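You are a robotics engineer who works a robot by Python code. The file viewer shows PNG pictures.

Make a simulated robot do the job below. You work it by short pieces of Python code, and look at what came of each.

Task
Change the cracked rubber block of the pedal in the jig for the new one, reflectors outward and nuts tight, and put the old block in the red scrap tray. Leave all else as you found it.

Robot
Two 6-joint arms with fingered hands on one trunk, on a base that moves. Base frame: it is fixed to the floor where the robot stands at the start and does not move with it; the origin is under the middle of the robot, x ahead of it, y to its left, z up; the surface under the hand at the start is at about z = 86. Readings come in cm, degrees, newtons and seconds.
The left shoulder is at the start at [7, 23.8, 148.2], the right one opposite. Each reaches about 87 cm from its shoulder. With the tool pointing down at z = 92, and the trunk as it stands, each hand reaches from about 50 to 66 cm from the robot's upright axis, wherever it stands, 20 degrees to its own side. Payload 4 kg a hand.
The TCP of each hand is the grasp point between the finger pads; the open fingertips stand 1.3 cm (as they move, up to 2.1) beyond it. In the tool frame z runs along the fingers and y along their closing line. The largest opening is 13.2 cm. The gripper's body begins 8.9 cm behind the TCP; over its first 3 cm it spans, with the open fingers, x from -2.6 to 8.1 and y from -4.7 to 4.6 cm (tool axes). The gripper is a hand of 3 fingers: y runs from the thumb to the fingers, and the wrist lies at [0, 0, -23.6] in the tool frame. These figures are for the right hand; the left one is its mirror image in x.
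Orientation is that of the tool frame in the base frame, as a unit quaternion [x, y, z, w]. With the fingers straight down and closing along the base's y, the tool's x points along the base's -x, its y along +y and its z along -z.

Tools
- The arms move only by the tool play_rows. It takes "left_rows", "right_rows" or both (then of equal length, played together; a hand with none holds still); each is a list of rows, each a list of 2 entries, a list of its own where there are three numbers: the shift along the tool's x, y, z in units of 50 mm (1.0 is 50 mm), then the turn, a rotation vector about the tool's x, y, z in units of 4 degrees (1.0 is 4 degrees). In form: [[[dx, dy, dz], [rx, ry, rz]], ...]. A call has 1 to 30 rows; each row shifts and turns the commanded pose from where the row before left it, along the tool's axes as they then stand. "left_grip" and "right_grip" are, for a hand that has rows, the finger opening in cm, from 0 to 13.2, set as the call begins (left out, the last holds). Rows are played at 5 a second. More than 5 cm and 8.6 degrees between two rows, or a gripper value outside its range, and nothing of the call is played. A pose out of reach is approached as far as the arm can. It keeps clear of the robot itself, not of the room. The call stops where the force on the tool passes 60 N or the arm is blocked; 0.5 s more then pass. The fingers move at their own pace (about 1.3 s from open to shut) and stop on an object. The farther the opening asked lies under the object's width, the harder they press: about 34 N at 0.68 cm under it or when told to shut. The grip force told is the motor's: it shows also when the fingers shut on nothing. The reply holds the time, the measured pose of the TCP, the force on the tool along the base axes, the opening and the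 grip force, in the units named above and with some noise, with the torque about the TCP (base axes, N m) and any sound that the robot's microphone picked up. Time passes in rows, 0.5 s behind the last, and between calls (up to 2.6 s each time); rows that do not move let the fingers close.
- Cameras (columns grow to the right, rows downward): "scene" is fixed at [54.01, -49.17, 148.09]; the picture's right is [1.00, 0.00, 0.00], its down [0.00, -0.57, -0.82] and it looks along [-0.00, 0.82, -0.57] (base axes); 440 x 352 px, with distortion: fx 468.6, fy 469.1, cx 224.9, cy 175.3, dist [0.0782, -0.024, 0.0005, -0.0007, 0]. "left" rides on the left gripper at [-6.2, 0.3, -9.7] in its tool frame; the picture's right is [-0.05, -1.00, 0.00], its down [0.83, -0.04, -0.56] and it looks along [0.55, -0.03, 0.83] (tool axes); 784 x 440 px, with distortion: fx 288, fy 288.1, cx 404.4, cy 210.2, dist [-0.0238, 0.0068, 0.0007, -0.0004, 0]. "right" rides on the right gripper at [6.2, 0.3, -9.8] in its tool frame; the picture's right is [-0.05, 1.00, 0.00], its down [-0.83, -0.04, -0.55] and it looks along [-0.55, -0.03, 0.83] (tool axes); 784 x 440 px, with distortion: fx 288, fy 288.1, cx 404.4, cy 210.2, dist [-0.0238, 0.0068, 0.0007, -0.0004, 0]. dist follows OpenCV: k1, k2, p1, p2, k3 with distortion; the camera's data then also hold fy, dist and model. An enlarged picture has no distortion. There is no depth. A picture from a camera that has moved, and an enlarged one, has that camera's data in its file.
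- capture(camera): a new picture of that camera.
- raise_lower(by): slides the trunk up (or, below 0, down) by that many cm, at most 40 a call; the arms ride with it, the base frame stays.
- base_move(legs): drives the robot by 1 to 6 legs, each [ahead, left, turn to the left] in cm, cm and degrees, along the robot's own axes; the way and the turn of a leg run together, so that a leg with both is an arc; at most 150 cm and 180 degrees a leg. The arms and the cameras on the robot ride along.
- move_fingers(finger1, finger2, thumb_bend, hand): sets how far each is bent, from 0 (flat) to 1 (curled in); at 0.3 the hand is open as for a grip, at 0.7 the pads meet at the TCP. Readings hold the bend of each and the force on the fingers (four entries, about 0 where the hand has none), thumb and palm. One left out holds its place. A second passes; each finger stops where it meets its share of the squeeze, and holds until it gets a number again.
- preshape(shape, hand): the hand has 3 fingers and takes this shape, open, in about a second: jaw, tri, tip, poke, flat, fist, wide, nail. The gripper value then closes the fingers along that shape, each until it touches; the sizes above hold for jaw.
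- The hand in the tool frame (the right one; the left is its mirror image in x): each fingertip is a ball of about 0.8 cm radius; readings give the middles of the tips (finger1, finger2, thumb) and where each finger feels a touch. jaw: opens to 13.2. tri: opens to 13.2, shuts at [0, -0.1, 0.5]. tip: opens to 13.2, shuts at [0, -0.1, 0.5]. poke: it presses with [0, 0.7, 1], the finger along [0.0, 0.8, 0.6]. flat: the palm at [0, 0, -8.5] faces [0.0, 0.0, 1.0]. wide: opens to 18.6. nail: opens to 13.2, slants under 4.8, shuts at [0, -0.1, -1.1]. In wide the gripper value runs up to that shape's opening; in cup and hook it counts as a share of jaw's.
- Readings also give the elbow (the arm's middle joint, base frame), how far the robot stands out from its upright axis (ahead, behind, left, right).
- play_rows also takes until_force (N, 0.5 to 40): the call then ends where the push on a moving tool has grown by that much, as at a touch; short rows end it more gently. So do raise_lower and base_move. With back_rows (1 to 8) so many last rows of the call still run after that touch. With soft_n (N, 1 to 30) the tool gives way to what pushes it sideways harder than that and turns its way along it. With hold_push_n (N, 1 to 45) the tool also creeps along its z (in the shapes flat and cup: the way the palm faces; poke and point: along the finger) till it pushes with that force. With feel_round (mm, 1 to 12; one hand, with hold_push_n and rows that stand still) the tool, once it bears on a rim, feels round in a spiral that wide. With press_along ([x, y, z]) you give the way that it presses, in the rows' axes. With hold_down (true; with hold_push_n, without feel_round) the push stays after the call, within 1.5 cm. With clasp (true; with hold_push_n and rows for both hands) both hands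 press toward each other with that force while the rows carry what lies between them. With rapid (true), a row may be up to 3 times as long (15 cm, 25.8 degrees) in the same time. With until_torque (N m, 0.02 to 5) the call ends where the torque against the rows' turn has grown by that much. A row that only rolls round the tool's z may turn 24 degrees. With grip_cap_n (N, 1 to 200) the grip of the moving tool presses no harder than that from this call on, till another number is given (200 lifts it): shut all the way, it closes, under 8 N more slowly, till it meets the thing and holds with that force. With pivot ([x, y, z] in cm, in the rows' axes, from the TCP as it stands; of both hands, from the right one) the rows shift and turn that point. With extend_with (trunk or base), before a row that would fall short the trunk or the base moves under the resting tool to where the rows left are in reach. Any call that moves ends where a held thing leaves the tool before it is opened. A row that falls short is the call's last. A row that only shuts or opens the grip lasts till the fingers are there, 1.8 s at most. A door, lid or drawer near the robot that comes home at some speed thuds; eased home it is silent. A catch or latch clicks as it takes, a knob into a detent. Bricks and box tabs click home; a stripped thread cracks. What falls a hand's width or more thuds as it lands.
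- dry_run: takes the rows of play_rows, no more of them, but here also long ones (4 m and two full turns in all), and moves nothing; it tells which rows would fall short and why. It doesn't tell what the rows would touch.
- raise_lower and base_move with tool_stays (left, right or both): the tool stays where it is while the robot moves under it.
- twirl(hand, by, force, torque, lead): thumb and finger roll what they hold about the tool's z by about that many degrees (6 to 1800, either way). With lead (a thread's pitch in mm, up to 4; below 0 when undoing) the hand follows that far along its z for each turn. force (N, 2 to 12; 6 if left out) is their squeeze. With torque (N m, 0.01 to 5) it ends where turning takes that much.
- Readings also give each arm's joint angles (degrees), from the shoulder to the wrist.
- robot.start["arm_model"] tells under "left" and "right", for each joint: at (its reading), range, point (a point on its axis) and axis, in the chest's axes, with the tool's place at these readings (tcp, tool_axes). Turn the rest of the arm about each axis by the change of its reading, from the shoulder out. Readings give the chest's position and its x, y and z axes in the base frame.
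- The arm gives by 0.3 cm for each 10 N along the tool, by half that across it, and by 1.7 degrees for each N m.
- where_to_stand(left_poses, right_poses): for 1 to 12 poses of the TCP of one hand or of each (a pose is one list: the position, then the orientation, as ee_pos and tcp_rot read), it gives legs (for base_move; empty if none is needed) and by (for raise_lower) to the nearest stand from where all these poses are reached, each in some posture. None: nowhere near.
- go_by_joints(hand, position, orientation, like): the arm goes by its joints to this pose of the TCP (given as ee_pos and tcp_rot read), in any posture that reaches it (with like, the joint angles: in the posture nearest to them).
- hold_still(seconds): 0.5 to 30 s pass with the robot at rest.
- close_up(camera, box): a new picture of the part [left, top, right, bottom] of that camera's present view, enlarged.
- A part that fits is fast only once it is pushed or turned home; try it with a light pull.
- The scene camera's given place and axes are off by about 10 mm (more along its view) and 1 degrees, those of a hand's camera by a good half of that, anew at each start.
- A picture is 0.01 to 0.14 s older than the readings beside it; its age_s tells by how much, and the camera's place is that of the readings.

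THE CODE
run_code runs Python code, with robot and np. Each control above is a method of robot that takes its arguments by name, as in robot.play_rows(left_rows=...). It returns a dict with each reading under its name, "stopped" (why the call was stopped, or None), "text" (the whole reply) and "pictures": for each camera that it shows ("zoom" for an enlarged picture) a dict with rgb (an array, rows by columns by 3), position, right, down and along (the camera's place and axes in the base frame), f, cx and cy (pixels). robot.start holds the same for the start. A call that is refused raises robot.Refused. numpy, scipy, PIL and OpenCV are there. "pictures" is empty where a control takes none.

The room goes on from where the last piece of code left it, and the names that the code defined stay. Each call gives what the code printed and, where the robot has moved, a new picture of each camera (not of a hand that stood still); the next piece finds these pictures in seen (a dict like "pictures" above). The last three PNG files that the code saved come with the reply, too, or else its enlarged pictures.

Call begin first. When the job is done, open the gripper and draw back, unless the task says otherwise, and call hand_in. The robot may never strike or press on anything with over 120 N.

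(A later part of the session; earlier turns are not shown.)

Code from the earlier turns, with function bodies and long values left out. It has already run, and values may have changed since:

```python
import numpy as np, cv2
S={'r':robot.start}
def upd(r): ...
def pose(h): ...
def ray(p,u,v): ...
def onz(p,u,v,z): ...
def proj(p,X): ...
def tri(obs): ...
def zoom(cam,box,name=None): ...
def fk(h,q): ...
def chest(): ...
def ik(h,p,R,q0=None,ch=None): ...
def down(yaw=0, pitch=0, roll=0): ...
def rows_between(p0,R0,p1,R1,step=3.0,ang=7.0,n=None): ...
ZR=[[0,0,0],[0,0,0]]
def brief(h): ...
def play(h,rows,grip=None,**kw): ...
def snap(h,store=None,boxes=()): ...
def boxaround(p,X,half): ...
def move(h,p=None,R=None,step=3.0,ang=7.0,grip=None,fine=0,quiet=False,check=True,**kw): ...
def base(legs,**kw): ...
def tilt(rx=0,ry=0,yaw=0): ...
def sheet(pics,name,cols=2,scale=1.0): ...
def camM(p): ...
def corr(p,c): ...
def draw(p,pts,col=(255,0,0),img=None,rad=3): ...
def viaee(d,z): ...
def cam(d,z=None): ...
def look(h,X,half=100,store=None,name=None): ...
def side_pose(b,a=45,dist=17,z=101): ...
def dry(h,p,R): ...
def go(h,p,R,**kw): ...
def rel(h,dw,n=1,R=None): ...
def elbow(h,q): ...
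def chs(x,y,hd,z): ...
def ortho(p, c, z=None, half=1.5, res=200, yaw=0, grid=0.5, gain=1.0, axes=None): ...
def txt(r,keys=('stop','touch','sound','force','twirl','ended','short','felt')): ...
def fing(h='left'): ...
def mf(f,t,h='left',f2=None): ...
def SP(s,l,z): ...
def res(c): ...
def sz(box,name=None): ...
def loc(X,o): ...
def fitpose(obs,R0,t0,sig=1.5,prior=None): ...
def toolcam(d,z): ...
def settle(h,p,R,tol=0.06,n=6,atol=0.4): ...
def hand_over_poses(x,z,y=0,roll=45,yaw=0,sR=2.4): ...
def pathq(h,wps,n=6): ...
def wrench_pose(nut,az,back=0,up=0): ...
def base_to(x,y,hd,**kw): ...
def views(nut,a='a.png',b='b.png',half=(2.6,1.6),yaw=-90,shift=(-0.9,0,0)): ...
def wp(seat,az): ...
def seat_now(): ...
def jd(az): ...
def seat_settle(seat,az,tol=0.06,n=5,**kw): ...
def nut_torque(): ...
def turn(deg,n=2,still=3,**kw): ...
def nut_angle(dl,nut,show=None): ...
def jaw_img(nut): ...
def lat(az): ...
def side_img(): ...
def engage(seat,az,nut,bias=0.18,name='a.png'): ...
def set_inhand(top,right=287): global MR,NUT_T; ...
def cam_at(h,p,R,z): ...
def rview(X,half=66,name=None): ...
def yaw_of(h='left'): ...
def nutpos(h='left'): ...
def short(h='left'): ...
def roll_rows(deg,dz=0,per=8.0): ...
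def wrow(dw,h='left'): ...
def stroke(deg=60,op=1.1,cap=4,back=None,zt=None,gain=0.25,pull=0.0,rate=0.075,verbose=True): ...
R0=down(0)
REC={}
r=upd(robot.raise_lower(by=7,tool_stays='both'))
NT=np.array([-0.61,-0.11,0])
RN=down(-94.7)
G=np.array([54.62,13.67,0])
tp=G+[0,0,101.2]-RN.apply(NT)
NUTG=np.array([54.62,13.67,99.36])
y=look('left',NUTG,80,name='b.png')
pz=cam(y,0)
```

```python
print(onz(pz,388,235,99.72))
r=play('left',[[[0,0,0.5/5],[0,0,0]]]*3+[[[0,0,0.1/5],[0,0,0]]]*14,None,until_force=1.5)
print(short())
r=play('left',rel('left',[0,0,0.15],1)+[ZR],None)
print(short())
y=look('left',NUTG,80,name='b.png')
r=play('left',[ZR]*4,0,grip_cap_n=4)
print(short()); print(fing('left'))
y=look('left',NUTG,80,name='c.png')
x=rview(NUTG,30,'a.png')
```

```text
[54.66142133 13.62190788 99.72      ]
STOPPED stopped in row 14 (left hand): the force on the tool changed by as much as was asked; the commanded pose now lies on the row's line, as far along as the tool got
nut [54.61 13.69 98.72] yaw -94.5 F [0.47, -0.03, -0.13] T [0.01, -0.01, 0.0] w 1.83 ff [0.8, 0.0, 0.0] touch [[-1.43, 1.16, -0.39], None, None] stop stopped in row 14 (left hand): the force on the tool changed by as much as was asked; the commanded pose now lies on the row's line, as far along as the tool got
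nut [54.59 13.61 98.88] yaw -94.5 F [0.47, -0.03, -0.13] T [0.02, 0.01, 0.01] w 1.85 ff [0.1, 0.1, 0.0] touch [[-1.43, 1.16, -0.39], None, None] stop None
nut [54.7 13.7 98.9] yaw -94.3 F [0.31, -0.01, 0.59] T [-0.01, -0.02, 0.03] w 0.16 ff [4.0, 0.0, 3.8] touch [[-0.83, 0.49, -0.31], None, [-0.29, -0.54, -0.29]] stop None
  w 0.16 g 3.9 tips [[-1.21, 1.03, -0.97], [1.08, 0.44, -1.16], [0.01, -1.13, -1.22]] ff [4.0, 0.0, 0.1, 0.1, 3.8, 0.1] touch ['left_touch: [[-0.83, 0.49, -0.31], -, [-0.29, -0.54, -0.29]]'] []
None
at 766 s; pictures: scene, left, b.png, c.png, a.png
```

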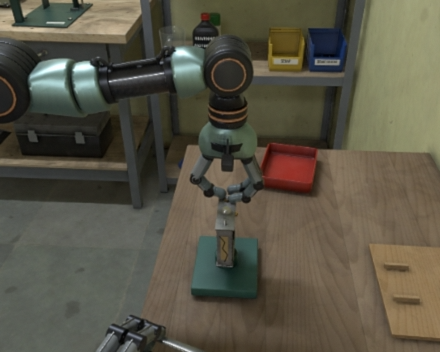

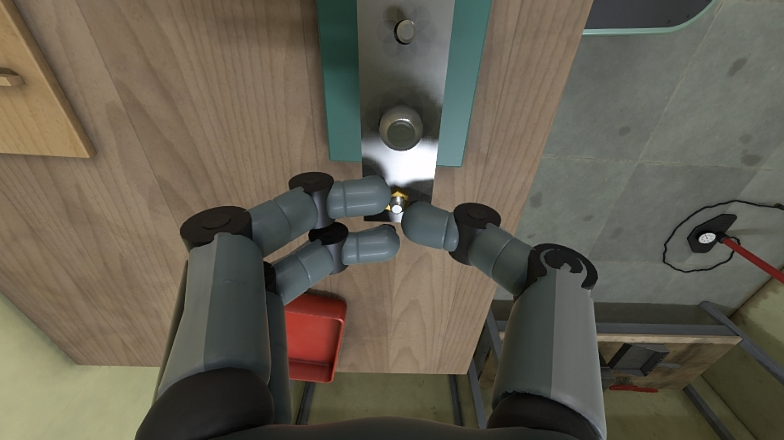

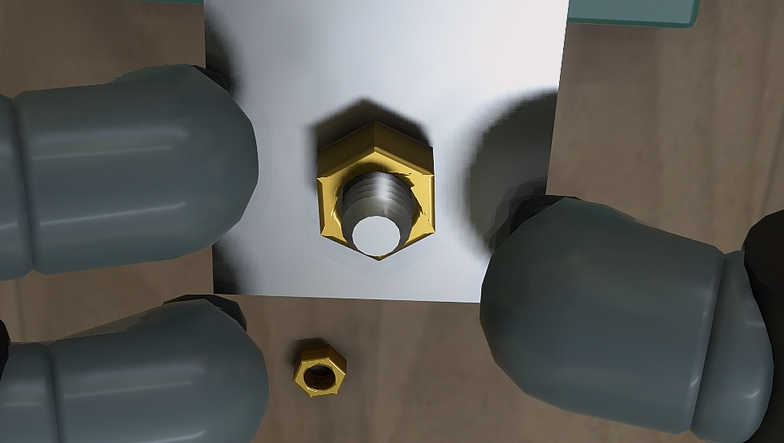

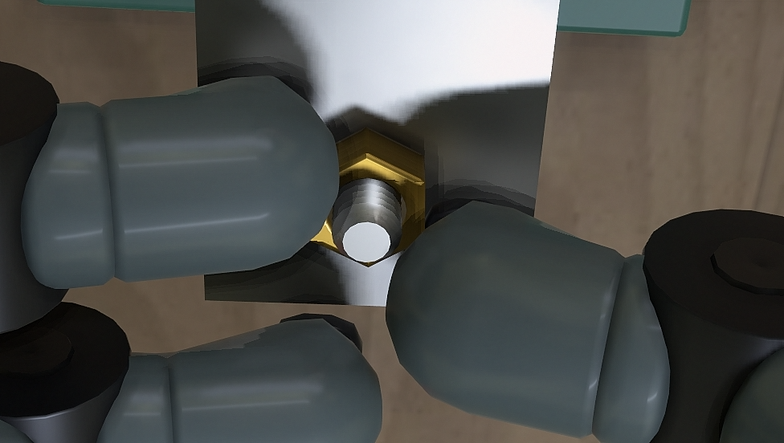

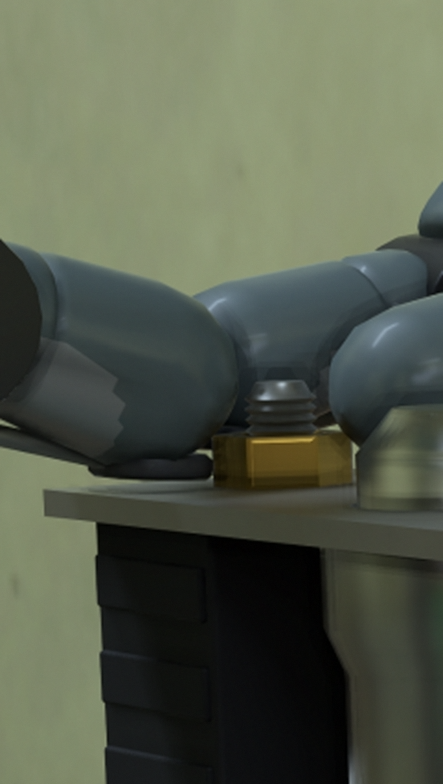

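```python
r=play('left',roll_rows(40,0.011)+[ZR],None,pivot=list(NT))
print(short())
ST={'turned':70.0,'c':np.array([54.66,13.66]),'z0':98.92}
for i in range(11):
    if not stroke(rate=0.1): break
x=rview(NUTG,30,'a.png')
y=look('left',NUTG,60,name='b.png')
```

```text
nut [54.55 13.76 98.96] yaw -54.3 F [0.35, -0.09, 1.31] T [-0.02, 0.01, 0.0] w 0.13 ff [3.3, 0.0, 5.0] touch [[-0.73, 0.42, -0.34], None, [-0.51, -0.64, -0.38]] stop None
 130 open n [54.67 13.77 98.99] ff [0.1, 0.0, 0.0] | closed n [54.62 13.75 99.02] w 0.09 ff [4.3, 0.0, 4.3] F [0.7, -1.1, 1.1]  
 190 open n [54.58 13.58 98.89] ff [0.0, 0.1, 0.0] | closed n [54.52 13.58 99.11] w 0.19 ff [3.0, 0.1, 3.5] F [-0.8, -1.3, 0.2]  
 250 open n [54.59 13.52 98.76] ff [0.1, 0.0, 0.0] | closed n [54.73 13.55 99.1 ] w 0.21 ff [4.2, 0.0, 2.7] F [2.8, -2.0, 0.9]  
 310 open n [54.59 13.7  99.  ] ff [0.0, 0.1, 0.0] | closed n [54.6  13.61 99.  ] w 0.22 ff [3.3, 0.1, 2.9] F [1.0, -2.3, 0.0]  
 370 open n [54.55 13.83 99.  ] ff [0.0, 0.0, 0.0] | closed n [54.58 13.77 99.07] w 0.23 ff [3.0, 0.0, 4.3] F [-1.6, 2.1, 1.0]  
 430 open n [54.7  13.54 99.03] ff [0.0, 0.0, 0.0] | closed n [54.66 13.66 99.  ] w 0.24 ff [3.7, 0.0, 3.6] F [0.8, -0.9, 1.7]  
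 490 open n [54.7  13.63 98.99] ff [0.0, 0.0, 0.1] | closed n [54.67 13.6  98.92] w 0.28 ff [3.4, 0.1, 3.9] F [-0.3, -0.4, 0.9]  
 550 open n [54.53 13.71 98.93] ff [0.1, 0.0, 0.0] | closed n [54.59 13.71 98.88] w 0.25 ff [2.5, 0.0, 3.5] F [-1.5, 1.6, 0.3]  
 610 open n [54.82 13.76 98.97] ff [0.0, 0.0, 0.1] | closed n [54.63 13.74 99.06] w 0.24 ff [3.2, 0.0, 3.6] F [-1.0, 1.1, 0.5]  
 670 open n [54.63 13.63 99.03] ff [0.0, 0.0, 0.1] | closed n [54.58 13.63 99.08] w 0.32 ff [3.0, 0.1, 2.7] F [1.3, -0.9, 0.6]  
 730 open n [54.68 13.66 99.2 ] ff [0.1, 0.0, 0.0] | closed n [54.74 13.61 99.06] w 0.36 ff [2.2, 0.0, 2.6] F [-0.3, -0.4, -0.4]
at 836 s; pictures: scene, left, a.png, b.png
```

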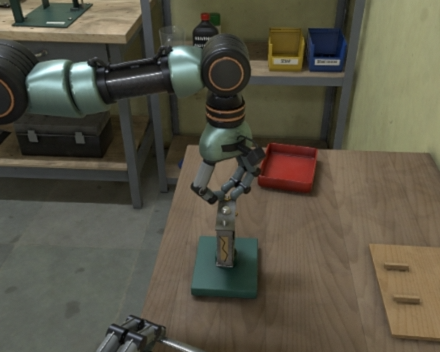

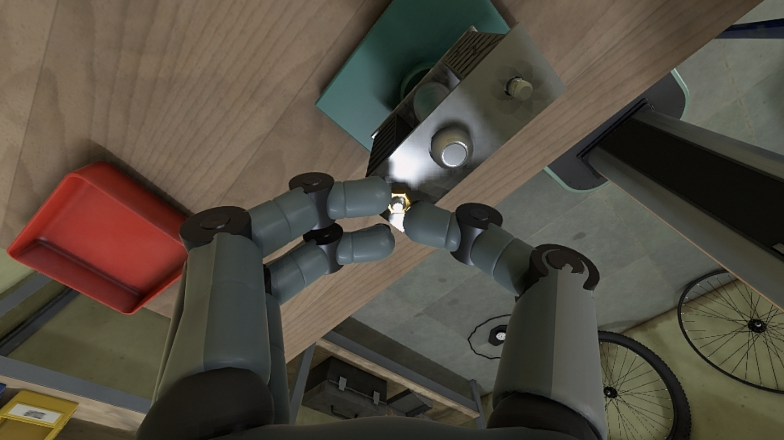

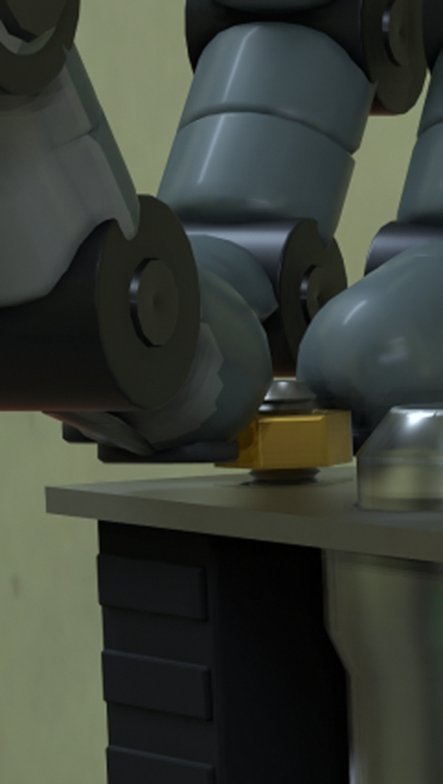

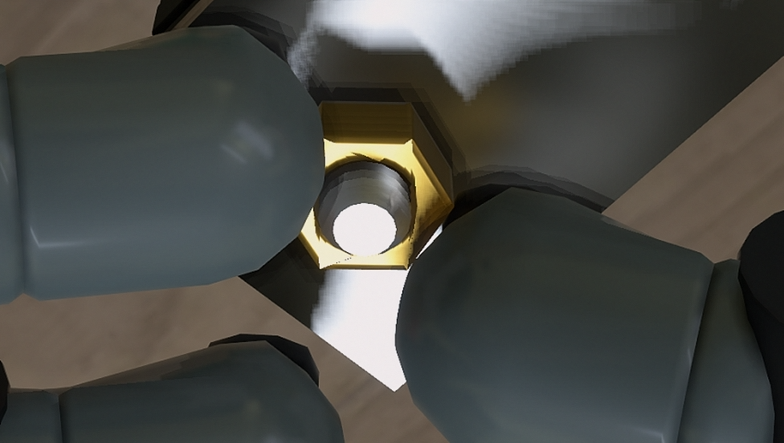

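```python
ST['z0']=98.98; ST['up']=-0.08
for i in range(14):
    if not stroke(rate=0.1,pull=0.15 if ST['turned']>=1000 else 0): break
x=rview(NUTG,30,'a.png')
y=look('left',NUTG,60,name='b.png')
```

```text
790 open n [54.73 13.61 99.16] ff [0.0, 0.0, 0.0] | closed n [54.67 13.66 99.1 ] w 0.16 ff [2.5, 0.0, 4.8] F [-2.3, -0.7, 1.3]  
 850 open n [54.72 13.58 98.91] ff [0.1, 0.0, 0.0] | closed n [54.68 13.57 99.26] w 0.17 ff [3.5, 0.1, 3.4] F [0.0, -0.2, 0.8]  
 910 open n [54.54 13.66 99.22] ff [0.1, 0.1, 0.0] | closed n [54.58 13.49 99.11] w 0.27 ff [3.5, 0.0, 3.9] F [-1.3, -0.6, 2.9]  
 970 open n [54.76 13.69 99.  ] ff [0.1, 0.0, 0.0] | closed n [54.66 13.51 99.16] w 0.27 ff [3.8, 0.0, 4.7] F [0.9, -2.5, 0.7]  
1030 open n [54.57 13.72 99.11] ff [0.0, 0.1, 0.1] | closed n [54.66 13.69 99.07] w 0.30 ff [1.8, 0.1, 2.9] F [-1.8, -0.5, 0.3]  
1090 open n [54.58 13.74 99.38] ff [0.0, 0.1, 0.1] | closed n [54.72 13.54 99.26] w 0.25 ff [2.2, 0.1, 3.3] F [-1.11, -0.61, -0.53]  
free?
at 877 s; pictures: scene, a.png, b.png
```

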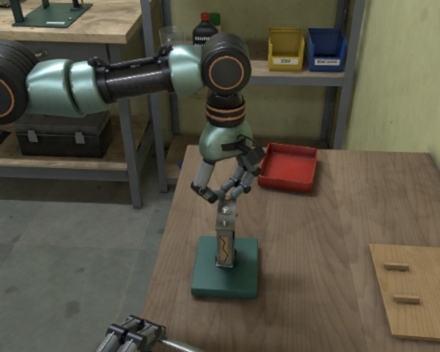

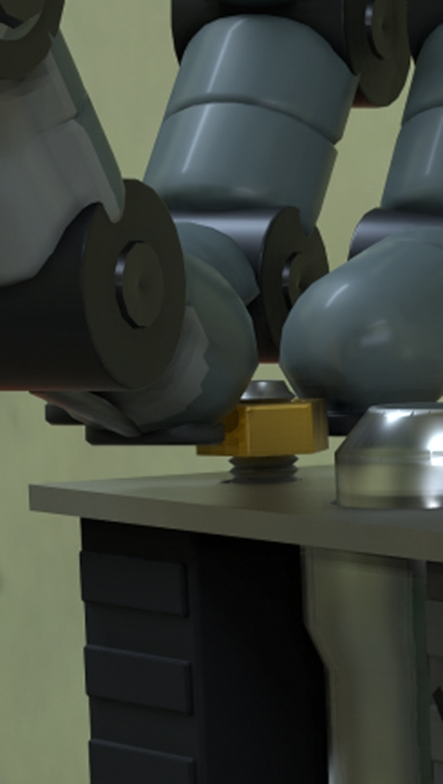

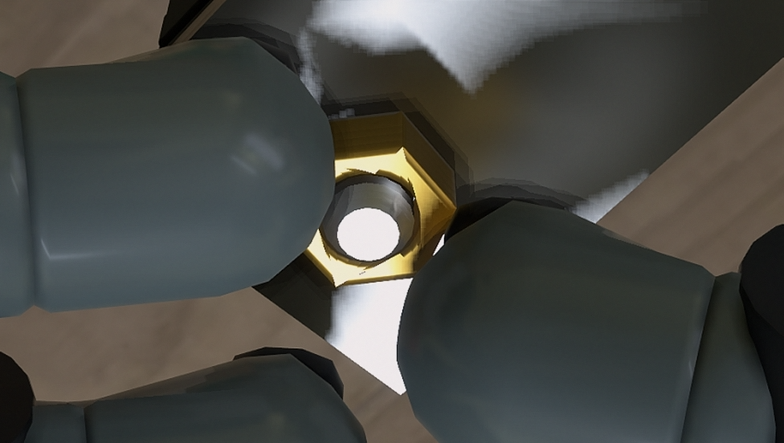

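```python
for i in range(7):
    if not stroke(rate=0.1,zt=99.32): break
x0=rview(NUTG,30,'c.png')
r=play('left',[[[0,0,-0.05/5],[0,0,0]]]*6+[ZR]*3,None,until_force=3)
print(short())
x=rview(NUTG,30,'a.png')
y=look('left',NUTG,60,name='b.png')
```

```text
1150 open n [54.79 13.59 99.22] ff [0.0, 0.1, 0.0] | closed n [54.76 13.35 99.3 ] w 0.19 ff [5.0, 0.0, 1.7] F [2.7, -3.2, 0.2]  
1210 open n [54.63 13.61 99.1 ] ff [0.0, 0.0, 0.0] | closed n [54.7  13.63 99.28] w 0.19 ff [2.1, 0.0, 2.9] F [-1.6, 0.7, -0.9]  
1270 open n [54.7  13.73 99.27] ff [0.1, 0.0, 0.0] | closed n [54.8  13.69 99.38] w 0.19 ff [2.6, 0.0, 3.2] F [-0.5, 0.7, 0.1]  
1330 open n [54.65 13.63 99.29] ff [0.1, 0.1, 0.1] | closed n [54.61 13.65 99.22] w 0.24 ff [3.5, 0.0, 3.4] F [0.8, -0.9, 0.7]  
1390 open n [54.56 13.68 99.34] ff [0.1, 0.0, 0.1] | closed n [54.7  13.62 99.27] w 0.21 ff [3.3, 0.1, 3.2] F [-0.1, -1.4, 0.9]  
1450 open n [54.71 13.63 99.3 ] ff [0.1, 0.0, 0.0] | closed n [54.81 13.6  99.48] w 0.23 ff [3.2, 0.1, 3.0] F [0.5, -1.8, 0.2]  
1510 open n [54.6  13.69 99.34] ff [0.1, 0.0, 0.1] | closed n [54.76 13.61 99.45] w 0.21 ff [3.0, 0.0, 4.2] F [-0.6, -0.4, 0.4]  
nut [54.62 13.54 99.42] yaw -54.4 F [-0.84, -1.9, -2.13] T [0.04, 0.01, -0.03] w 0.20 ff [2.8, 0.1, 4.0] touch [[-0.55, 0.43, -0.31], None, [-0.53, -0.71, -0.3]] stop None
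at 925 s; pictures: scene, c.png, a.png, b.png
```

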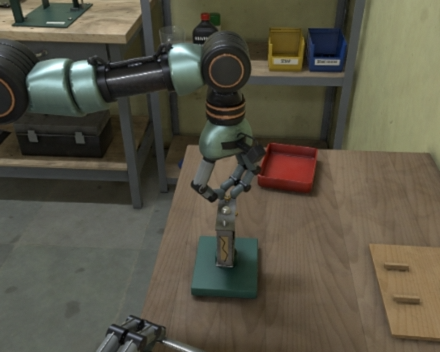

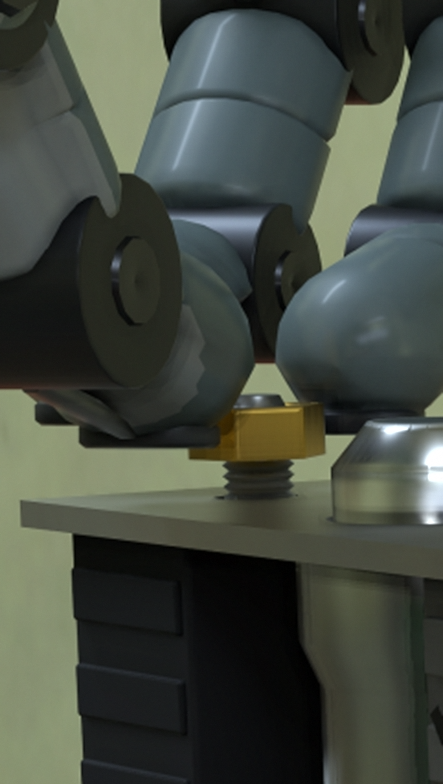

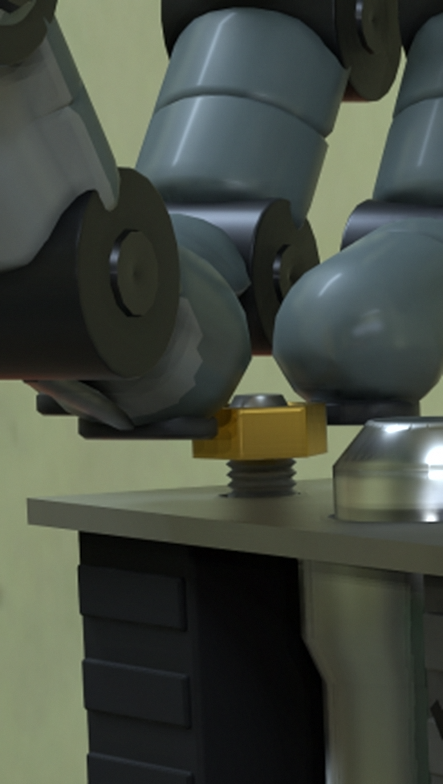

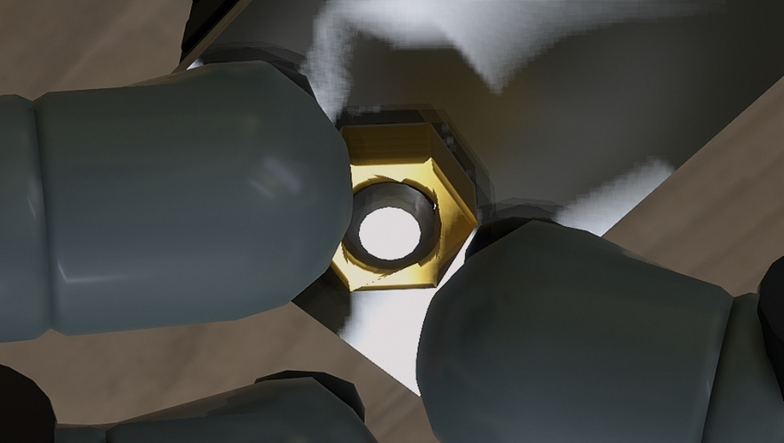

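```python
r=play('left',[wrow([0.03,0.06,0])]+roll_rows(20,0,4)+[ZR]*3,None,pivot=list(NT))
print(short())
x=rview(NUTG,30,'a.png')
y=look('left',NUTG,60,name='b.png')
```

```text
nut [54.74 13.71 99.54] yaw -34.6 F [-0.73, -0.57, -0.76] T [-0.01, -0.03, -0.01] w 0.20 ff [3.3, 0.1, 4.3] touch [[-0.76, 0.36, -0.31], None, [-0.53, -0.59, -0.36]] stop None
at 928 s; pictures: scene, left, a.png, b.png
```

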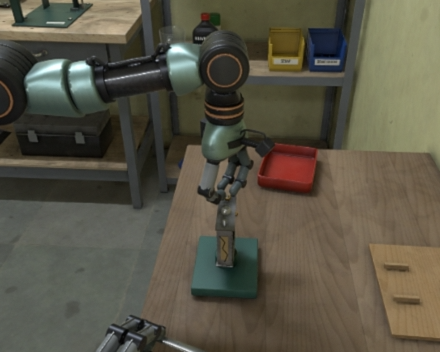

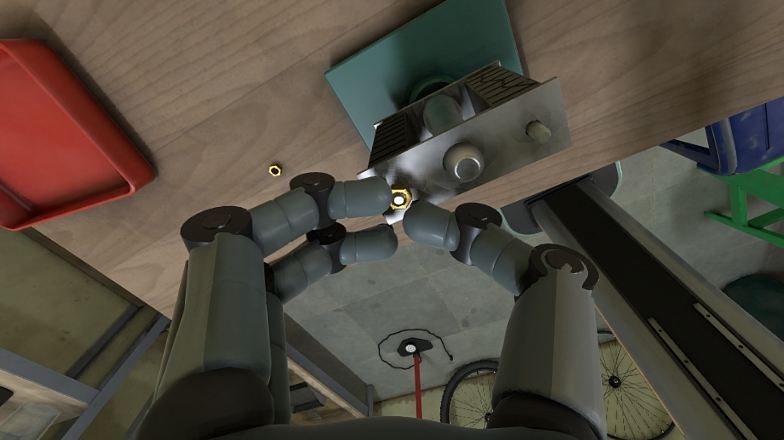

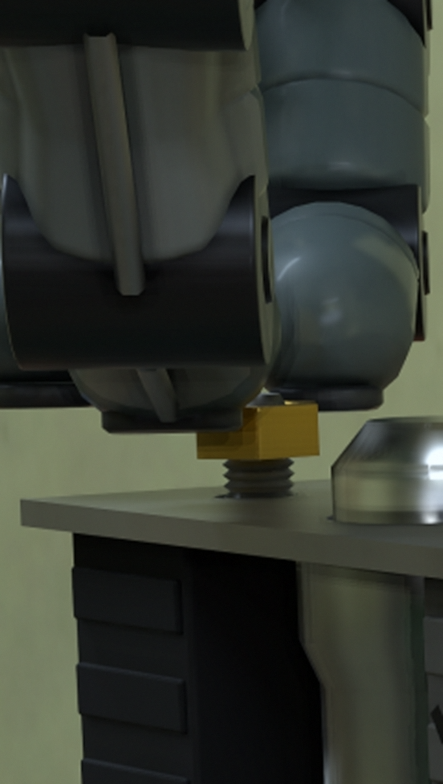

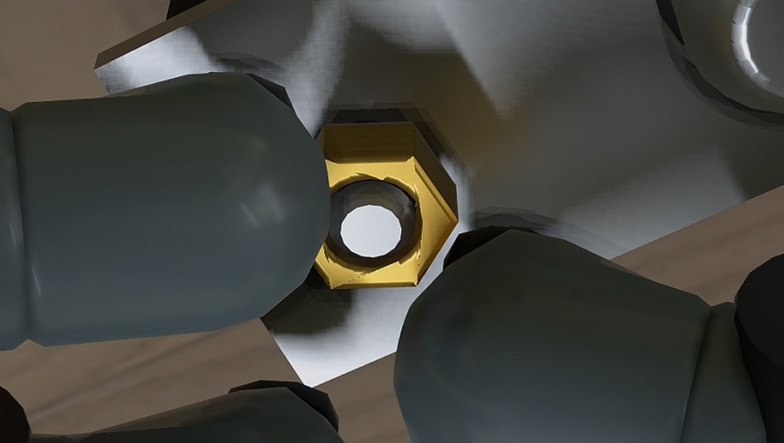

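```python
ST['turned']+=20; ST['up']=0.25
first=True
for i in range(4):
    if not stroke(rate=0.1,zt=99.33,back=80 if first else None): break
    first=False
x0=rview(NUTG,30,'c.png')
r=play('left',[[[0,0,-0.05/5],[0,0,0]]]*5+[ZR]*3,None,until_force=3)
print(short())
x=rview(NUTG,30,'a.png')
y=look('left',NUTG,60,name='b.png')
```

```text
1590 open n [54.6  13.66 99.32] ff [0.0, 0.1, 0.0] | closed n [54.76 13.65 99.38] w 0.11 ff [3.0, 0.0, 4.0] F [-0.5, -1.1, 0.2]  
1650 open n [54.53 13.61 99.35] ff [0.0, 0.0, 0.1] | closed n [54.6  13.68 99.38] w 0.18 ff [1.8, 0.0, 4.3] F [-1.7, -0.8, 0.1]  
1710 open n [54.75 13.64 99.37] ff [0.0, 0.0, 0.0] | closed n [54.66 13.61 99.38] w 0.19 ff [3.2, 0.0, 3.2] F [0.2, 0.6, 0.9]  
1770 open n [54.77 13.75 99.22] ff [0.0, 0.1, 0.0] | closed n [54.63 13.58 99.33] w 0.25 ff [2.9, 0.1, 2.3] F [0.5, 0.2, 0.4]  
nut [54.63 13.64 99.62] yaw -54.5 F [-0.42, 0.21, 0.14] T [0.0, -0.01, 0.02] w 0.24 ff [2.5, 0.0, 2.7] touch [[-0.73, 0.52, -0.5], None, [-0.49, -0.45, -0.25]] stop None
at 956 s; pictures: scene, left, c.png, a.png, b.png
```

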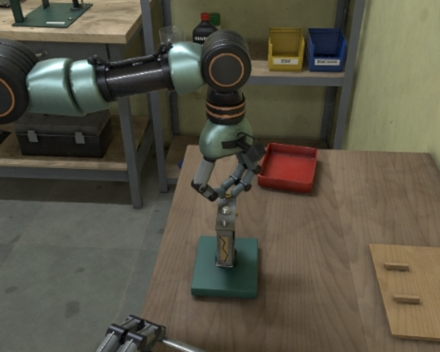

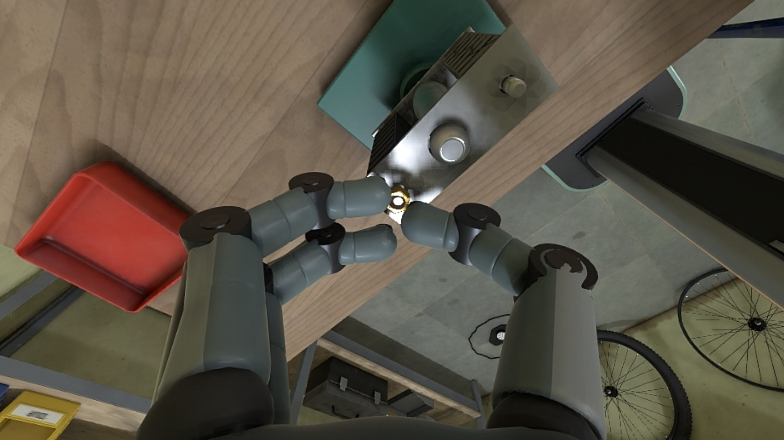

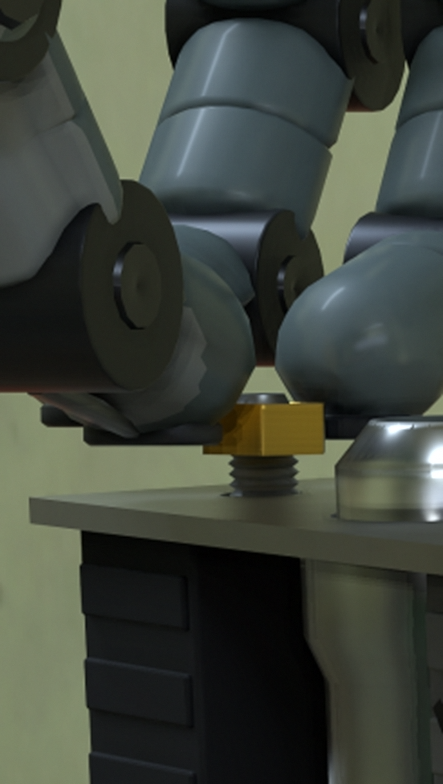

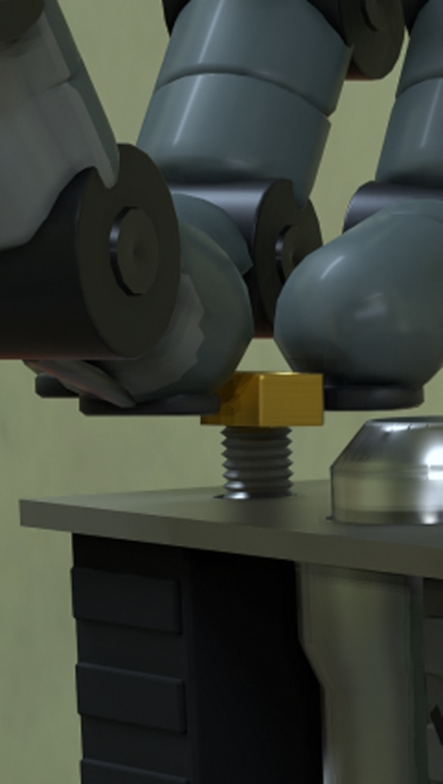

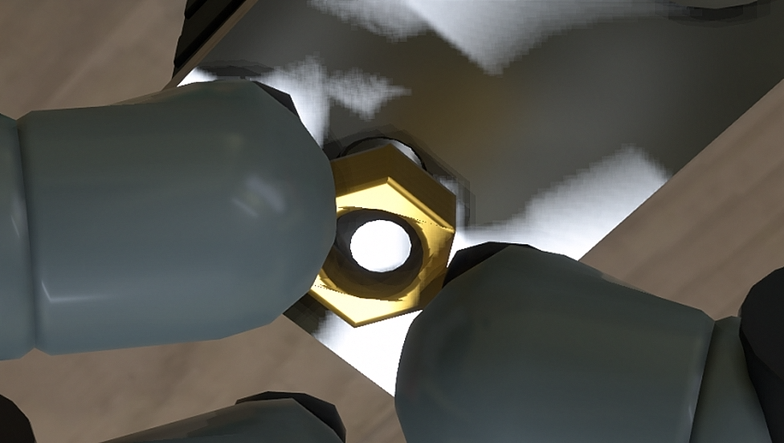

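```python
r=play('left',[[[0,0,-0.1/5],[0,0,0]]]*9+[ZR]*2,None)
print(short())
y=look('left',nutpos(),60,name='a.png')
p,R=pose('left')
go('left',p+[0,0,2.5],R,step=1.0)
go('left',np.array([51,26,102.0]),R0,step=1.5,ang=5)
go('left',np.array([51,26,87.3]),R0,step=1.5,ang=5)
print(short())
y=look('left',nutpos(),60,name='b.png')
r=play('left',[[[0,0,0.1/5],[0,0,0]]]*22,None,until_force=1.5)
print(short())
y=look('left',nutpos(),60,name='c.png')
```

```text
nut [ 54.7   13.61 100.44] yaw -54.5 F [-0.24, -0.01, -0.1] T [-0.01, 0.0, -0.01] w 0.24 ff [2.6, 0.0, 2.5] touch [[-0.74, 0.46, -0.4], None, [-0.41, -0.5, -0.26]] stop None
left p [ 54.29  14.2  102.95] z [-0.003 -0.005 -1.   ] y [ 0.814  0.58  -0.005] F [0.8, 0.4, 0.0] T [-0.05, -0.01, 0.01] w 0.24 g 2.6 q [28.9, 1.1, 0.0, 77.4, 1.3, -106.4, 35.0] stop None
left p [ 51.24  26.13 102.12] z [-0.002 -0.    -1.   ] y [-0.002  1.     0.   ] F [0.7, -0.8, -0.1] T [-0.01, -0.04, -0.05] w 0.24 g 3.4 q [23.6, 18.3, 0.0, 80.7, 17.3, -104.7, 86.8] stop None
left p [50.86 25.81 87.22] z [ 0.002  0.006 -1.   ] y [-0.     1.     0.006] F [-0.4, 0.4, 0.7] T [0.01, 0.01, -0.01] w 0.24 g 3.0 q [24.9, 13.0, 0.0, 52.5, 11.7, -77.8, 81.8] stop None
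nut [51.47 25.7  87.22] yaw -0.0 F [0.2, 0.17, 0.03] T [0.01, 0.01, -0.01] w 0.24 ff [2.6, 0.1, 2.4] touch [[-0.74, 0.52, -0.32], None, [-0.49, -0.52, -0.23]] stop None
STOPPED stopped in row 16 (left hand): the force on the tool changed by as much as was asked; the commanded pose now lies on the row's line, as far along as the tool got
nut [51.5  25.99 85.97] yaw -0.0 F [-0.17, 0.37, -0.31] T [-0.02, -0.06, 0.0] w 0.28 ff [3.0, 0.1, 3.3] touch [[-0.7, 0.55, -0.33], None, [-0.46, -0.51, -0.4]] stop stopped in row 16 (left hand): the force on the tool changed by as much as was asked; the commanded pose now lies on the row's line, as far along as the tool got
at 970 s; pictures: scene, left, a.png, b.png, c.png
```

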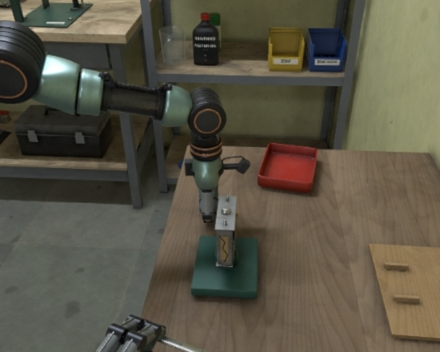

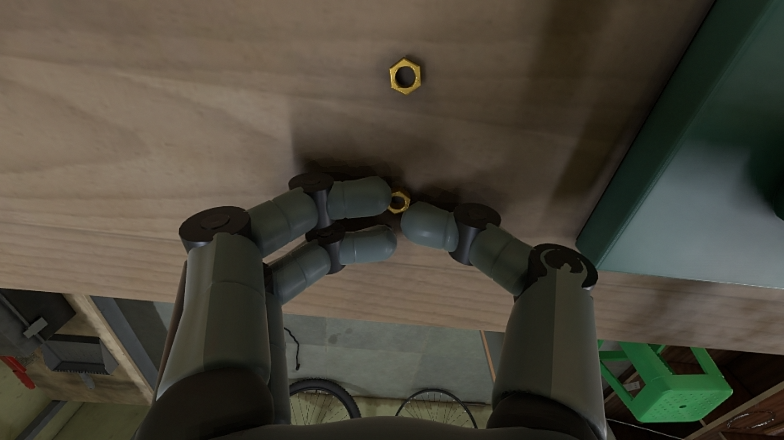

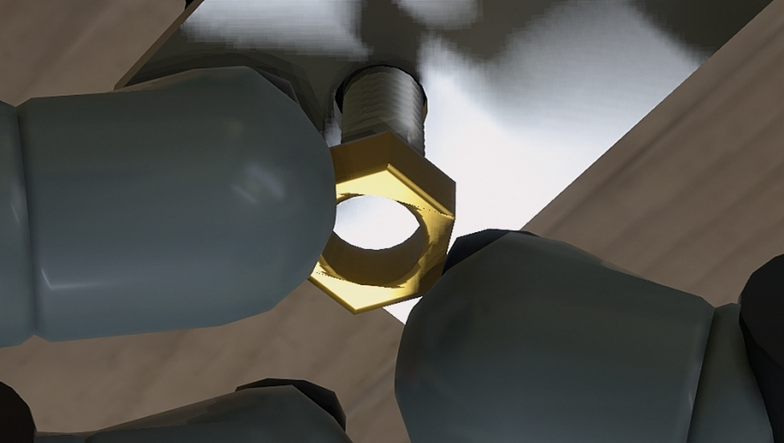

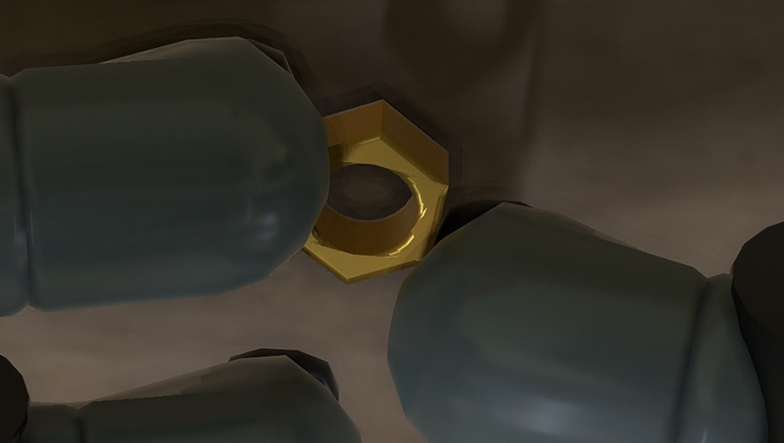

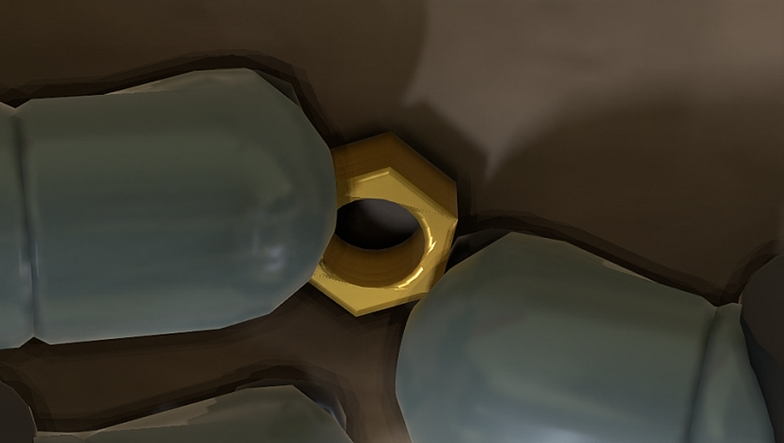

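```python
REC['nut2_put']=(pose('left'),S['r']['left_joint angles'],S['r']['chest position'])
r=play('left',[ZR,ZR,ZR],1.6)
y=look('left',nutpos(),60); REC['nut2_open']=y
r=play('left',[[[0,0,-0.5/5],[0,0,0]]]*4+[ZR],None)
y=look('left',REC['nut2_put'][0][0],60,name='c.png'); REC['nut2_up']=y
go('left',np.array([51,26,103.0]),R0,step=2.5,ang=5)
NT=np.array([0,-0.1,0])
PC=np.array([54.39,10.6,0])
tp=PC+[0,0,100.6]-RN.apply(NT)
go('left',np.array([54.4,12,103.5]),RN,step=2.5,ang=7,grip=4.3)
go('left',tp,RN,step=1.0)
settle('left',tp,RN)
print(short()); print(fing('left'))
y=look('left',PC+[0,0,98.8],170,name='b.png')
x=rview(PC+[0,0,99.3],50,'a.png')
```

```text
left p [ 50.87  26.   102.86] z [ 0.004 -0.002 -1.   ] y [ 0.     1.    -0.002] F [0.6, 0.5, -0.4] T [0.03, -0.01, -0.04] w 1.55 g 0.0 q [22.8, 18.6, 0.0, 83.1, 18.0, -106.0, 87.5] stop None
left p [ 54.41  12.   103.64] z [-0.001  0.001 -1.   ] y [ 0.996 -0.086 -0.001] F [0.1, -0.6, 0.4] T [0.0, 0.01, -0.01] w 4.15 g 0.1 q [29.0, -2.1, 0.0, 78.5, -1.9, -107.3, -4.8] stop None
left p [ 54.45  10.57 100.41] z [-0.003  0.    -1.   ] y [ 0.997 -0.083 -0.003] F [0.0, 0.1, -0.2] T [0.0, 0.0, -0.01] w 4.15 g 0.0 q [28.4, -3.8, 0.0, 73.3, -3.4, -101.7, -4.0] stop None
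left p [ 54.41  10.59 100.58] z [-0.006  0.    -1.   ] y [ 0.997 -0.083 -0.006] F [0.2, 0.4, -1.3] T [-0.02, -0.01, 0.02] w 4.15 g 0.0 q [28.6, -3.8, 0.0, 73.4, -3.4, -102.2, -4.0] stop None
nut [ 54.31  10.6  100.58] yaw -94.8 F [-0.03, 0.0, 0.14] T [-0.02, -0.01, 0.02] w 4.15 ff [0.0, 0.1, 0.0] touch [[-0.65, 0.44, -0.47], None, [-0.55, -0.46, -0.44]] stop None
  w 4.15 g 0.0 tips [[-1.22, 2.91, -0.94], [1.2, 2.97, -1.06], [-0.05, -3.06, -1.27]] ff [0.0, 0.1, 0.1, 0.0, 0.0, 0.0] touch [] []
None
at 985 s; pictures: scene, left, c.png, b.png, a.png
```

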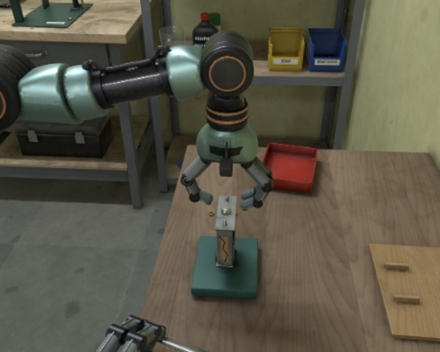

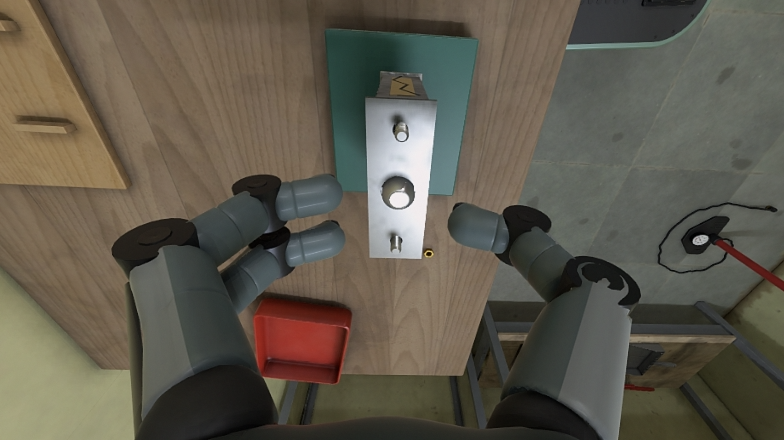

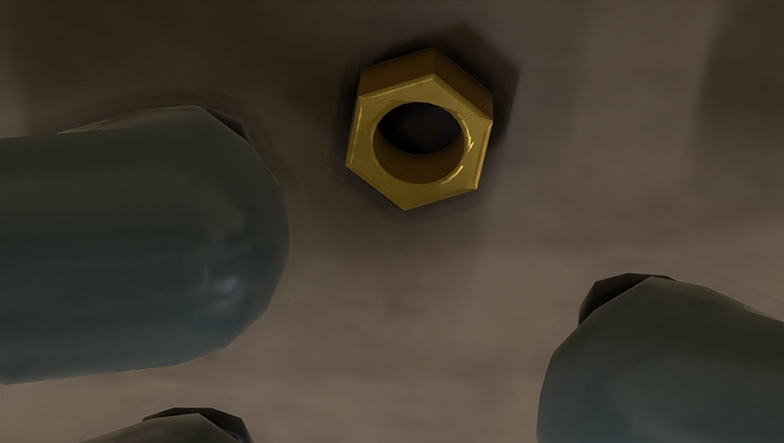

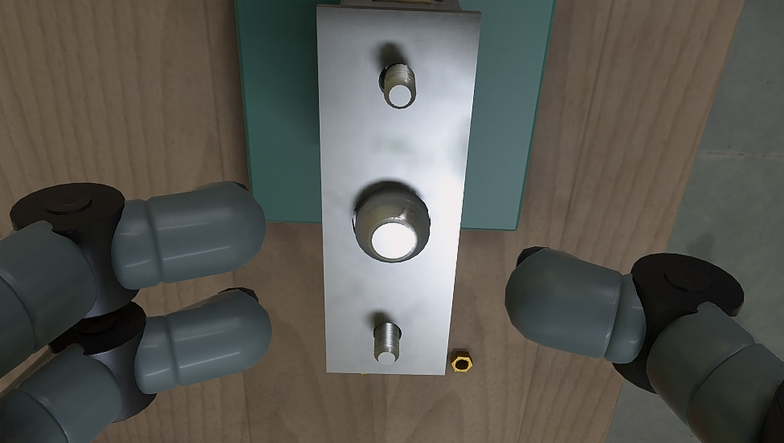

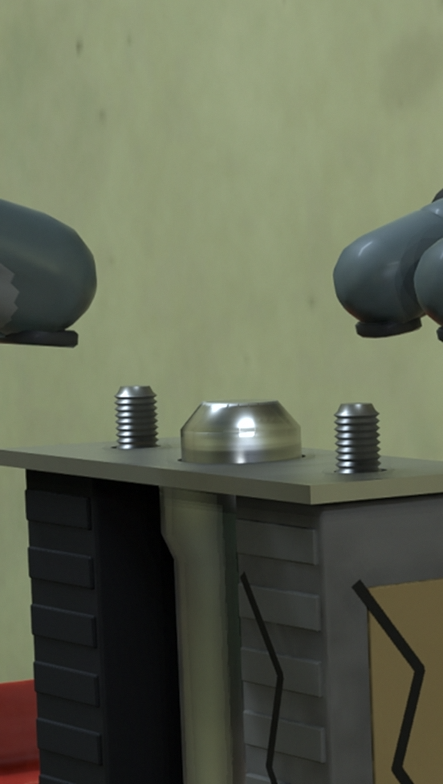

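```python
from scipy.spatial.transform import Rotation as Rot
RP=down(-94.5)*Rot.from_euler('x',-2.3,degrees=True)
tp=np.array([54.39,10.6,98.52])-RP.apply(NT)
go('left',tp+[0,0,1.5],RP,step=1.0,grip=3.4)
go('left',tp,RP,step=0.3,until_force=2.5)
settle('left',tp,RP)
print(short()); print(fing('left'))
y=look('left',PC+[0,0,98.8],120,name='b.png')
x=rview(PC+[0,0,99.0],50,'a.png')
z=sz([196,190,256,238],'c.png')
```

```text
left p [54.52 10.53 99.98] z [ 0.038 -0.    -0.999] y [ 0.996 -0.083  0.038] F [-0.6, -0.6, 0.7] T [-0.01, -0.01, -0.01] w 3.95 g 0.1 q [26.5, -4.0, 0.0, 75.5, -3.7, -99.8, -4.1] stop None
left p [54.39 10.61 98.72] z [ 0.045  0.001 -0.999] y [ 0.996 -0.075  0.045] F [0.3, -0.1, -1.0] T [-0.02, -0.04, -0.01] w 3.34 g 0.0 q [25.7, -3.8, 0.0, 74.3, -3.6, -97.4, -3.6] stop None
left p [54.52 10.56 98.6 ] z [ 0.04   0.001 -0.999] y [ 0.995 -0.086  0.039] F [0.7, 0.3, 0.8] T [0.01, 0.01, -0.01] w 3.34 g 0.1 q [26.1, -3.7, 0.0, 73.5, -3.5, -97.3, -4.1] stop None
nut [54.42 10.57 98.6 ] yaw -94.9 F [-0.01, -0.09, 0.58] T [0.01, 0.01, -0.01] w 3.34 ff [0.0, 0.1, 0.0] touch [[-0.65, 0.44, -0.47], None, [-0.55, -0.46, -0.44]] stop None
  w 3.34 g 0.1 tips [[-1.14, 2.52, -1.09], [1.22, 2.55, -0.99], [-0.01, -2.65, -1.02]] ff [0.0, 0.1, 0.1, 0.0, 0.0, 0.2] touch [] []
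None
at 991 s; pictures: scene, left, b.png, a.png, c.png
```

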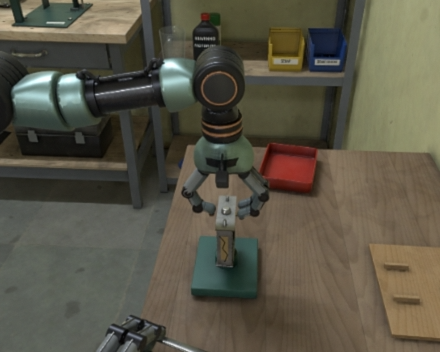

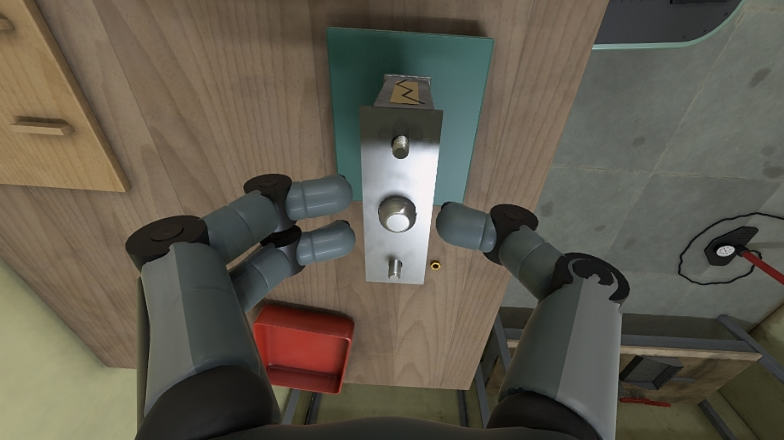

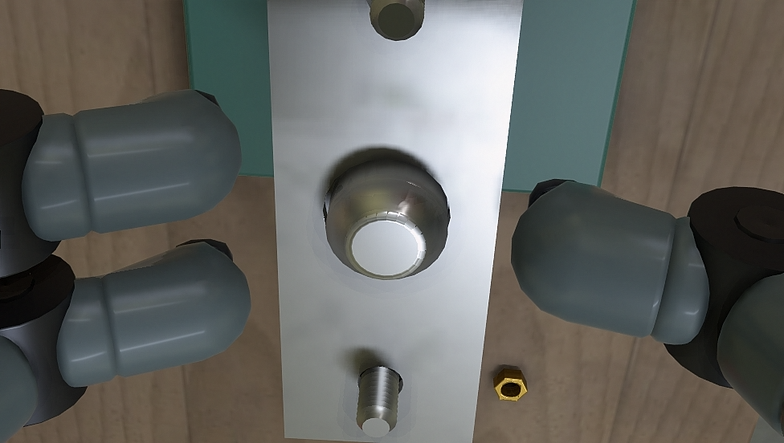

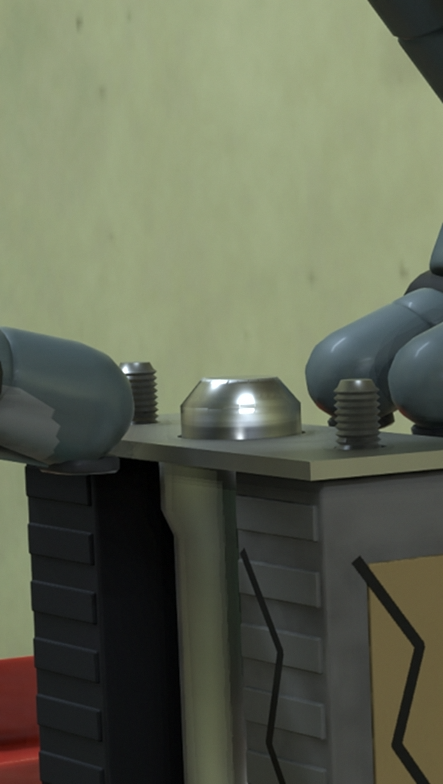

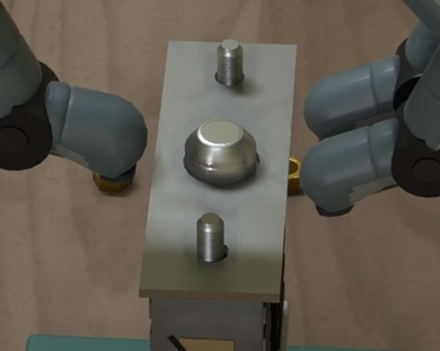

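```python
RP=down(-94.5)
r=play('left',[[[0,0,0],[2.0/4,0,0]],ZR,ZR],None)
print(short()); print(brief('left'))
x=rview(PC+[0,0,99.0],50,'c.png')
r=play('left',[ZR]*5,0,grip_cap_n=5)
print(short()); print(fing('left'))
x=rview(PC+[0,0,99.0],50,'a.png')
y=look('left',PC+[0,0,98.8],120,name='b.png')
```

```text
nut [54.44 10.62 98.6 ] yaw -94.9 F [0.31, 0.07, 0.06] T [0.01, 0.01, 0.04] w 3.30 ff [0.1, 0.0, 0.0] touch [[-0.65, 0.44, -0.47], None, [-0.55, -0.46, -0.44]] stop None
left p [54.54 10.61 98.6 ] z [ 0.007  0.001 -1.   ] y [ 0.996 -0.086  0.007] F [0.1, -0.1, -0.4] T [0.01, 0.01, 0.04] w 3.3 g 0.0 q [27.7, -3.6, 0.0, 71.2, -3.2, -98.3, -4.0] stop None
None
nut [54.42 10.7  98.68] yaw -94.9 F [0.76, -0.14, 0.66] T [0.01, 0.0, 0.01] w 2.19 ff [2.2, 3.1, 4.3] touch [[-1.11, 1.23, -0.32], [1.11, 1.28, -0.3], [-0.06, -1.71, -0.35]] stop None
  w 2.19 g 5.1 tips [[-1.19, 1.77, -1.14], [1.19, 1.8, -1.04], [-0.04, -2.33, -1.22]] ff [2.2, 3.1, 0.0, 0.1, 4.3, 0.0] touch ['left_touch: [[-1.11, 1.23, -0.32], [1.11, 1.28, -0.3], [-0.06, -1.71, -0.35]]'] []
None
at 995 s; pictures: scene, left, c.png, a.png, b.png
```

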